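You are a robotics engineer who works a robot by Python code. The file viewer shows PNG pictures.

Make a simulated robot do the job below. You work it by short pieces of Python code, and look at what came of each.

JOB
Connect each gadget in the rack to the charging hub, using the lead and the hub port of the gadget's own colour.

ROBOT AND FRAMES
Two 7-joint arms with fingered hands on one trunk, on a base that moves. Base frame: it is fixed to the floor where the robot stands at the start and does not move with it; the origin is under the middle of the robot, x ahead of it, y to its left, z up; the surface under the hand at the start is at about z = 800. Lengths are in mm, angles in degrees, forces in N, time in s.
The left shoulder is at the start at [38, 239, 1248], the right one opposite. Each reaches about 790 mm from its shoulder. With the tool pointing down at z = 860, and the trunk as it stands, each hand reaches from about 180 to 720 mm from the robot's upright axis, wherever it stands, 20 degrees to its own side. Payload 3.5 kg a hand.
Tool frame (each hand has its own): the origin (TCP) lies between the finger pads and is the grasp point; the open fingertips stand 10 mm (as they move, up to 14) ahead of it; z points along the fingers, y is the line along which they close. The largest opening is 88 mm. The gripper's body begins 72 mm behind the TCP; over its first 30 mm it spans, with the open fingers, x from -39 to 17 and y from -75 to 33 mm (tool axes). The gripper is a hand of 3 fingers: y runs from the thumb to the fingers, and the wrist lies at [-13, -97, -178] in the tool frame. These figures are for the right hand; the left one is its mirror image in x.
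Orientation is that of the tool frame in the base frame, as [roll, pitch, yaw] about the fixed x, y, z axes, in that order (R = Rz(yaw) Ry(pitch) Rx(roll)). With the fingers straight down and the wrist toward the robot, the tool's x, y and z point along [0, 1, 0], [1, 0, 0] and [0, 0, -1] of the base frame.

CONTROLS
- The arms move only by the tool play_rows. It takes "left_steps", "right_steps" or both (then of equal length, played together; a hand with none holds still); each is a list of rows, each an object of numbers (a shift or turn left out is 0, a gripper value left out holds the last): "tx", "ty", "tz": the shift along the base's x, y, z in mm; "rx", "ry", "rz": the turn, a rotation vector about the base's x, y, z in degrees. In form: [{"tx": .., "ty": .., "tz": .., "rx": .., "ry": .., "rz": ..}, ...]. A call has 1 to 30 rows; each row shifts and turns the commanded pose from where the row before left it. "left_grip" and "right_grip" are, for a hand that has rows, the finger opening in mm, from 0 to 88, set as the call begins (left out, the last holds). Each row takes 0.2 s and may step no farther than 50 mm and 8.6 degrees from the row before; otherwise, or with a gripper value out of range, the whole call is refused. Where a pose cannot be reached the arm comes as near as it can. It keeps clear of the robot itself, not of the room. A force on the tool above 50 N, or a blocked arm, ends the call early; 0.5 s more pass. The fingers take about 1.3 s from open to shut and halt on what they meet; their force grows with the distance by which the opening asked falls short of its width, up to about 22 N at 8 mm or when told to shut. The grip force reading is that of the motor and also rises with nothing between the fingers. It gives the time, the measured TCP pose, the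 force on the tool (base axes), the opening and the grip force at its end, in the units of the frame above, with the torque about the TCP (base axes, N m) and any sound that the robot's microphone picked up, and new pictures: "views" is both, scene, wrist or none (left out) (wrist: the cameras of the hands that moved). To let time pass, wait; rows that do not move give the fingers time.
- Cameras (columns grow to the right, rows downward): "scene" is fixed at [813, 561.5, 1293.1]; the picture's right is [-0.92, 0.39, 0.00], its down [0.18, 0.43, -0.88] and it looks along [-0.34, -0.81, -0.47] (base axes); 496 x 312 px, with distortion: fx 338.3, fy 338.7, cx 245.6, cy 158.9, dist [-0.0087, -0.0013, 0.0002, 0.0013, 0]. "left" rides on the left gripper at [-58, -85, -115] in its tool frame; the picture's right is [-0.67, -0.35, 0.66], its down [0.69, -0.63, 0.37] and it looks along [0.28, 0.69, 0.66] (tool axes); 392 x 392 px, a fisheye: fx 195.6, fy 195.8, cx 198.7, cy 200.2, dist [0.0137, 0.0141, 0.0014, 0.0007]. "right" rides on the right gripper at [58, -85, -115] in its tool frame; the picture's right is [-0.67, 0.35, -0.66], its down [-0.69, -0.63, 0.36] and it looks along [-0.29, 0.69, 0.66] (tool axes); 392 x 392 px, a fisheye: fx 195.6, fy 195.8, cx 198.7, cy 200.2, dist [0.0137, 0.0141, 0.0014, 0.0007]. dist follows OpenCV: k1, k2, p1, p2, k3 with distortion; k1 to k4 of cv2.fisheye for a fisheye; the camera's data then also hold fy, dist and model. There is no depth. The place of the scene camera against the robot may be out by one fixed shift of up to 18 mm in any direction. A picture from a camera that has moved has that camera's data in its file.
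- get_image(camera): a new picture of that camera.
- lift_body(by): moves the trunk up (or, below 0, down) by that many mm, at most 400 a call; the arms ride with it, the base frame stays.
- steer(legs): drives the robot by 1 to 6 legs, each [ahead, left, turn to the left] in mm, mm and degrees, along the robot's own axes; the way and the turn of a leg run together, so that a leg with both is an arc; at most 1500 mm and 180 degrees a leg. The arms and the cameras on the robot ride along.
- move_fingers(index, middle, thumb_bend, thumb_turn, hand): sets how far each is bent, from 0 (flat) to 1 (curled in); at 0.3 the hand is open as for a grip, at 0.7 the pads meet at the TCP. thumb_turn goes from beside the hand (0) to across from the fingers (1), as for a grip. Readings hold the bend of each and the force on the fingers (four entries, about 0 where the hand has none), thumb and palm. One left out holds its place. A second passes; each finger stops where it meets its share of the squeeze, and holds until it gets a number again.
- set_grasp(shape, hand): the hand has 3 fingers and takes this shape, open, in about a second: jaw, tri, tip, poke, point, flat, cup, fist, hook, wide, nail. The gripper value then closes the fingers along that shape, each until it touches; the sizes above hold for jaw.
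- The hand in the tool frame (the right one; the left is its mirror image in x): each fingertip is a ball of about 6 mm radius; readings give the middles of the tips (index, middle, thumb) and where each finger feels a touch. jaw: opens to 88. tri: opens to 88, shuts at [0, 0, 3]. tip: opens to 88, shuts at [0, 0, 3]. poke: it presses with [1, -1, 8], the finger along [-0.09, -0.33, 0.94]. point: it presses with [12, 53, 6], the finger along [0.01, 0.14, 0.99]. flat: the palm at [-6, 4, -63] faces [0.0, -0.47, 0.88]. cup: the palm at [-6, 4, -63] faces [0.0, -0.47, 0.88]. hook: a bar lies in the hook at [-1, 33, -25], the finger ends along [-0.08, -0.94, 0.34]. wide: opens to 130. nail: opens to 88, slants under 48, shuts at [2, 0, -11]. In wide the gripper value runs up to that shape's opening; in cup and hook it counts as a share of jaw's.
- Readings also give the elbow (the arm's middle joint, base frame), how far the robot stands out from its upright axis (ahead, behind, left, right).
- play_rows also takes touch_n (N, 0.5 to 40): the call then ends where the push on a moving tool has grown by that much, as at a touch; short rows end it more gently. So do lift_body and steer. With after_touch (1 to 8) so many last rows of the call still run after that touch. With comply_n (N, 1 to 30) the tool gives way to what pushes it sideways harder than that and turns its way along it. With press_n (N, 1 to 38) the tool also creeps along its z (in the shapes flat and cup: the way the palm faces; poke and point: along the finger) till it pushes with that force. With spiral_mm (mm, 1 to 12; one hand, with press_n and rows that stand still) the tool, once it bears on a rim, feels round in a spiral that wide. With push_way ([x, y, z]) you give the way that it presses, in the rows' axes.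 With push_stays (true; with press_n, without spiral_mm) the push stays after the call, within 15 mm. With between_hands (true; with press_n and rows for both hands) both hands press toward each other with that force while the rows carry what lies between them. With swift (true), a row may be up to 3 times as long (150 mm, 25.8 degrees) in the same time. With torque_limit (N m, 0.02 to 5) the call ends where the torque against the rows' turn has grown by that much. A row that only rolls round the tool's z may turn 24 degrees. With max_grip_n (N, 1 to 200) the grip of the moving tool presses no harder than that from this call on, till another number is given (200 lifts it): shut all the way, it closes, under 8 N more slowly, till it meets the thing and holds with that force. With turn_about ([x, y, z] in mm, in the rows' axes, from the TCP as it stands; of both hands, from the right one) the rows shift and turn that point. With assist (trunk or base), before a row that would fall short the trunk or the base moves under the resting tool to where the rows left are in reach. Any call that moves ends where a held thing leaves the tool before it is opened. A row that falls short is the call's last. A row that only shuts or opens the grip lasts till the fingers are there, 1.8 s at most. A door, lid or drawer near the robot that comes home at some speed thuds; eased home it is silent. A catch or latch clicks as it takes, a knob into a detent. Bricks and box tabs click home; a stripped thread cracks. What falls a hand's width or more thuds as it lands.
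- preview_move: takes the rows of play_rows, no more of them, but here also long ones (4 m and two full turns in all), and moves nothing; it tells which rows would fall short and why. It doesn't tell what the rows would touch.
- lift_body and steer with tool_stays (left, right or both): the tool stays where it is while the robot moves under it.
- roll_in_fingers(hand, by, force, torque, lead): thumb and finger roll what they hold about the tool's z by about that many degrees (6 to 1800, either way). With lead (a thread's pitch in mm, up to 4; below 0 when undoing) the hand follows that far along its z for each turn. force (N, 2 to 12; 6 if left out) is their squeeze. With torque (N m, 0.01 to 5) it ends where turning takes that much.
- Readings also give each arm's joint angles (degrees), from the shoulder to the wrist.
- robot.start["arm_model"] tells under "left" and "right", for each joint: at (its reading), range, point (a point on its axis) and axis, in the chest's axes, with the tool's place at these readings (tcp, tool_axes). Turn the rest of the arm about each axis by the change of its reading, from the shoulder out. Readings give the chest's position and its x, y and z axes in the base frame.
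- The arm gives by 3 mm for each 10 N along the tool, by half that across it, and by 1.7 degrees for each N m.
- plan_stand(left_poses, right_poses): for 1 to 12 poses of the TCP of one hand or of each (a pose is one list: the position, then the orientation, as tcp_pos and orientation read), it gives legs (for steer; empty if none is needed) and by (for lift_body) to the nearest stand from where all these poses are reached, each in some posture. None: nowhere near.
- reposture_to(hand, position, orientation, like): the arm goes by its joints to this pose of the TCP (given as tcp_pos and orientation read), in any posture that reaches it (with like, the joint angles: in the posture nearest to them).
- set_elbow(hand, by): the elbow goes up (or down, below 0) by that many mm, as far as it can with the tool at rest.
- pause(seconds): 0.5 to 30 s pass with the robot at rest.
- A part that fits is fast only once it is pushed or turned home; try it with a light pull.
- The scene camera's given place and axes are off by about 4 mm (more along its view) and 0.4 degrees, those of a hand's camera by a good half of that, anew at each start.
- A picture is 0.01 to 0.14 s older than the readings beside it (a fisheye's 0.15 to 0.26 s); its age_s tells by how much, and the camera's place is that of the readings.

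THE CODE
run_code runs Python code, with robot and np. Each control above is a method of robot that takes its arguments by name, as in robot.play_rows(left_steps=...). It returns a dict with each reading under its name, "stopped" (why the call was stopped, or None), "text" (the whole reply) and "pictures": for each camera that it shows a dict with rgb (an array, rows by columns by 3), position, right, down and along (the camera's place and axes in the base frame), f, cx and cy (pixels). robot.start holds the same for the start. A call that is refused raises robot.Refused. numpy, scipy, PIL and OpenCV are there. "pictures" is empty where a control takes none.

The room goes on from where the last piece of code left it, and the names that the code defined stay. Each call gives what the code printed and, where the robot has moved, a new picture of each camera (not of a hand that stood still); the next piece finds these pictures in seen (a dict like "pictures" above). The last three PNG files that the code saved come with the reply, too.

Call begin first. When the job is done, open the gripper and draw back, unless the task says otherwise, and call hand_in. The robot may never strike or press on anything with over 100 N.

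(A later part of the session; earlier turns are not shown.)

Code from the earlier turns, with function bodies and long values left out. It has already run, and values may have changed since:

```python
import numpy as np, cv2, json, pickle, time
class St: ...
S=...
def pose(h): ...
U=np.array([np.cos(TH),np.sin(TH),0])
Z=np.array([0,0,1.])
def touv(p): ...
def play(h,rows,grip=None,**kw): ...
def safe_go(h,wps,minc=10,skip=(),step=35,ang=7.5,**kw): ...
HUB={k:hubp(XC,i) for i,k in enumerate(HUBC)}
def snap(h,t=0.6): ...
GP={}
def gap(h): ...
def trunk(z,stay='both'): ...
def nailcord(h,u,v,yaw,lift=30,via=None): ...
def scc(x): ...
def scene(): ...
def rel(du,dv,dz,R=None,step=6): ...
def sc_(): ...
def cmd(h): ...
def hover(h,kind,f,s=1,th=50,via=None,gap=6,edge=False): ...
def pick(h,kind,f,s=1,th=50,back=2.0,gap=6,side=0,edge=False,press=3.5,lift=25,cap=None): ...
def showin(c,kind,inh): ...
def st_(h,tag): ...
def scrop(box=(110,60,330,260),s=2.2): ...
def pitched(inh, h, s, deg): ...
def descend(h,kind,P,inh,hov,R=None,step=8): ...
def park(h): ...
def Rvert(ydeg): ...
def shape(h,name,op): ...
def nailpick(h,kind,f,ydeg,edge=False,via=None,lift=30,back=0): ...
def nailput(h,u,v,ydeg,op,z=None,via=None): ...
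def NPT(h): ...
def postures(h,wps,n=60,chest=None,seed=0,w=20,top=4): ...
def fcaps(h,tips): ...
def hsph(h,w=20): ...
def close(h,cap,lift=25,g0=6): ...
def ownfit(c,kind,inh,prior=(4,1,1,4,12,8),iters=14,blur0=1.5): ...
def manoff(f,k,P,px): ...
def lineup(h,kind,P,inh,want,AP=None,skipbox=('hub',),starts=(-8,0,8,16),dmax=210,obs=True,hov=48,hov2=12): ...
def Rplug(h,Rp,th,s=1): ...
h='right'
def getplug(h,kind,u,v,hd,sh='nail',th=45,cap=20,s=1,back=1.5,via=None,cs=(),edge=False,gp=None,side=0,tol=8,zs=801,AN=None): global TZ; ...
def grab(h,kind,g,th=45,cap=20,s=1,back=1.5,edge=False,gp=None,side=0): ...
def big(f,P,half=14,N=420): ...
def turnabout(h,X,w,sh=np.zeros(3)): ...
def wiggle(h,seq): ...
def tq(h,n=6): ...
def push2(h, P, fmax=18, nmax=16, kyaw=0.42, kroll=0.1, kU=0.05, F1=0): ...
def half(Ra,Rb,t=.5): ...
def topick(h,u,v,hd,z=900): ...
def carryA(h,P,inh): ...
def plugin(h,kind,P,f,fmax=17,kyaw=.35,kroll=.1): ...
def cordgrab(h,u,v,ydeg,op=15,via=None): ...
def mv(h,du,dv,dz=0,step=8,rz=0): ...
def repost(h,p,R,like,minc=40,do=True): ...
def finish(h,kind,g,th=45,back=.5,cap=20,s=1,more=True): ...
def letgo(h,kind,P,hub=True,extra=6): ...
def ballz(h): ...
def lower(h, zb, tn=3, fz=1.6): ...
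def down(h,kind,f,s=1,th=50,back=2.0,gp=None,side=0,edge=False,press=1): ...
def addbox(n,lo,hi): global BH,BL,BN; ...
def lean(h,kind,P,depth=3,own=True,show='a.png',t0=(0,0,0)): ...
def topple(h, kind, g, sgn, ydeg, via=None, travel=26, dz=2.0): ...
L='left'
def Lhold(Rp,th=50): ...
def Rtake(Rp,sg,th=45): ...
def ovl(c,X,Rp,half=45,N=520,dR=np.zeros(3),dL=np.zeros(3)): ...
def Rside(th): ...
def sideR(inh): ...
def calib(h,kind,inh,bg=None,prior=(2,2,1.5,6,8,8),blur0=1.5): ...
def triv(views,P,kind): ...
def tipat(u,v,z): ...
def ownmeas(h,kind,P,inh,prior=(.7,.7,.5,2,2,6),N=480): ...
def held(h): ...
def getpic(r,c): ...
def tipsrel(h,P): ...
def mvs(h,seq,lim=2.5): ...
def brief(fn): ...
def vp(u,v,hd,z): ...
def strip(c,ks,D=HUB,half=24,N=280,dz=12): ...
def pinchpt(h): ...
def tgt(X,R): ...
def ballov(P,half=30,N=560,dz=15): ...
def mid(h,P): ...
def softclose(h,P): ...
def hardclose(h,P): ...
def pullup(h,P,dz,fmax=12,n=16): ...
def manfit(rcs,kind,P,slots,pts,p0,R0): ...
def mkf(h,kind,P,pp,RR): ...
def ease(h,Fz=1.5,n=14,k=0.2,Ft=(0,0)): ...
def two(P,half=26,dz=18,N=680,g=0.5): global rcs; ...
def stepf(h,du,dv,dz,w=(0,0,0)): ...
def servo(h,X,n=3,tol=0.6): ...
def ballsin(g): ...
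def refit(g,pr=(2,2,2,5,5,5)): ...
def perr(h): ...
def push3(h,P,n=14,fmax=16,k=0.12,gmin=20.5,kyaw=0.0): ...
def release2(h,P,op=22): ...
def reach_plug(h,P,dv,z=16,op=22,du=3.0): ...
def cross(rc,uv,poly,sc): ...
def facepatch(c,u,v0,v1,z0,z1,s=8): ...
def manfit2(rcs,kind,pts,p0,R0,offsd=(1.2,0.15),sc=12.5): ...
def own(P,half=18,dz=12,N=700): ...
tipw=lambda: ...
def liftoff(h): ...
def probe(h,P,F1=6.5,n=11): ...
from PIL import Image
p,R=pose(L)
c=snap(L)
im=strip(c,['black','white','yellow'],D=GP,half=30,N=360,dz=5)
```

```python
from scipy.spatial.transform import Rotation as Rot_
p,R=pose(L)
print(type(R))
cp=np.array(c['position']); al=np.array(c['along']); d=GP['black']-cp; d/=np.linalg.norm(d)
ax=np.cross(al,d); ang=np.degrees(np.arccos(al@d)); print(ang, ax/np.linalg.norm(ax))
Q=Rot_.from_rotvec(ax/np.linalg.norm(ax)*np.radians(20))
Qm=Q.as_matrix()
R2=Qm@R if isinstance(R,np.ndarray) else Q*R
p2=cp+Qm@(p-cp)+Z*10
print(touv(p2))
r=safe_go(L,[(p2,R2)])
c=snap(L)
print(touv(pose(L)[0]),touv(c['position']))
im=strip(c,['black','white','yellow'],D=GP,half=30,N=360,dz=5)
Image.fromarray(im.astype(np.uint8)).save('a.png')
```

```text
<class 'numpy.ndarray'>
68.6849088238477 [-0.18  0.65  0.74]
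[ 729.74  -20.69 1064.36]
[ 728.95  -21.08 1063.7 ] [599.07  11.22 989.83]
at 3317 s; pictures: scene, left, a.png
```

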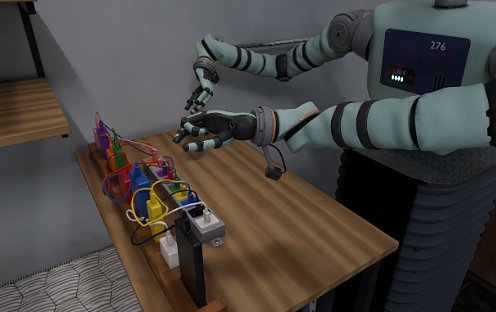

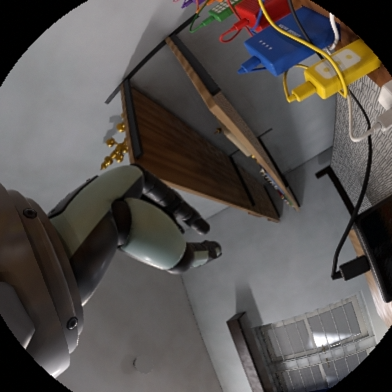

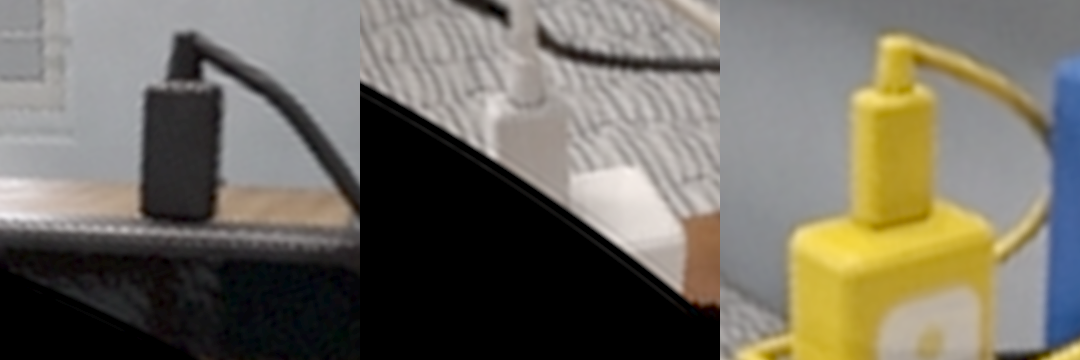

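```python
p,R=pose(L)
r=safe_go(L,[(p-U*140+Z*10,R)])
print(touv(pose(L)[0]))
r=play(L,[{}]*7,grip=70)
r=play(h,[{}]*7,grip=70)
r=robot.pause(seconds=3)
print(r['text'][:1500])
c=robot.get_image(camera='scene')
c=c['pictures']['scene'] if 'pictures' in c else c
Image.fromarray(c['rgb']).crop((60,90,280,312)).resize((880,888),Image.BICUBIC).save('a.png')
```

```text
[ 587.75  -22.47 1074.2 ]
time_s: 3326.3
left_tcp_pos: [583.5, 78.1, 1073.9]
left_orientation: [99.9, -74.4, 105.9]
left_ft_force: [0.0, -0.6, 0.1]
left_mean force: [-0.06, -0.07, -0.04]
left_wrist_torque: [0.02, 0.0, -0.03]
left_width: 69.2
left_grasp_force: 0.1
left_shape: tip
left_bend: [0.38, 0.93, 0.38, 1.0]
left_finger forces: [0.0, 0.0, 0.1, 0.0, 0.1, 0.0]
left_fingertips: [[1.2, 40.5, 3.3], [7.1, -3.1, -39.0], [-0.2, -42.0, 2.1]]
left_joint angles: [81.7, 33.9, -83.9, 121.9, 9.1, -104.5, 54.9]
left_elbow: [380.3, 374.3, 1115.6]
right_tcp_pos: [605.1, -330.9, 959.2]
right_orientation: [-180.0, 45.1, -170.3]
right_ft_force: [-1.2, 0.0, -0.8]
right_mean force: [0.13, 0.17, -0.08]
right_wrist_torque: [0.01, 0.0, -0.03]
right_width: 70.9
right_grasp_force: 0.0
right_shape: tip
right_bend: [0.38, 0.93, 0.37, 1.0]
right_finger forces: [0.1, 0.1, 0.0, 0.0, 0.0, 0.1]
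right_fingertips: [[-0.3, 40.7, 4.2], [-7.9, -2.8, -39.9], [-0.2, -42.6, 3.2]]
right_joint angles: [2.1, 59.5, 21.3, 102.8, 124.4, -81.7, -81.7]
right_elbow: [227.5, -472.9, 1011.2]
trunk travel left (down, up): [-239.0, 215.0]
robot x, y, heading: [76.7, 11.4, 9.9]
stands out: [531.0, 264.0, 365.0, 590.0]
chest position: [88.7, 12.5, 1161.6]
chest axes: [[0.9774, 0.1699, -0.1257], [-0.1711, 0.9853, 0.0015], [0.1241, 0.02, 0.9921]]
at 3326 s; pictures: scene, right, left, a.png
```

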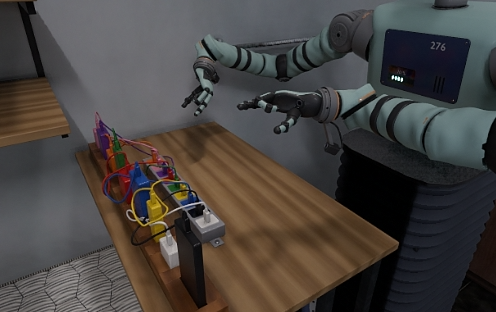

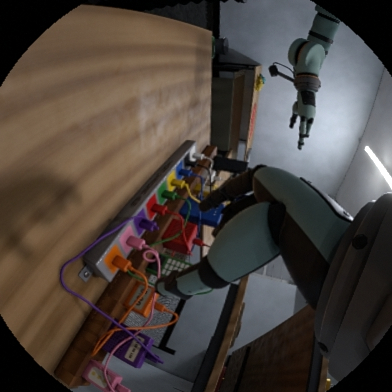

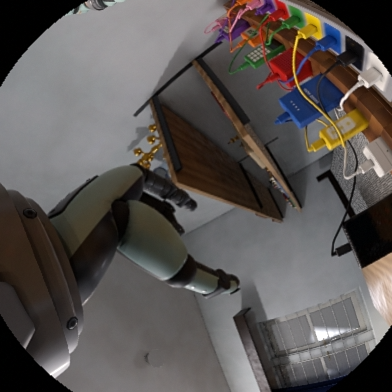

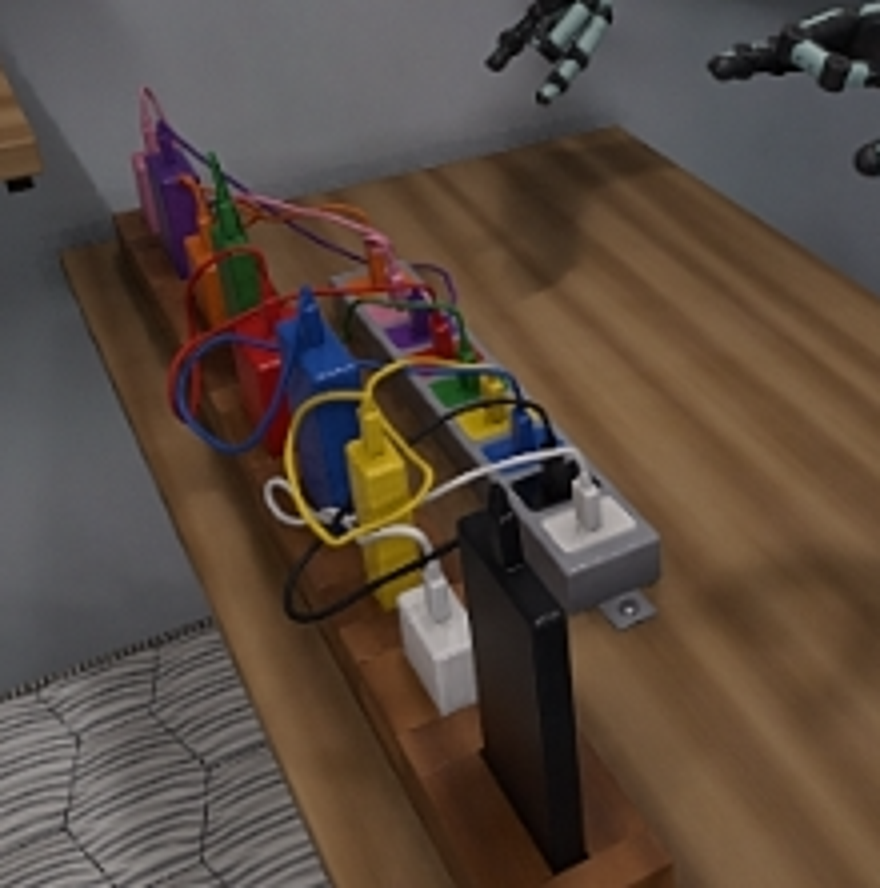

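Request:
hand_in()

```text
Handed in.
```

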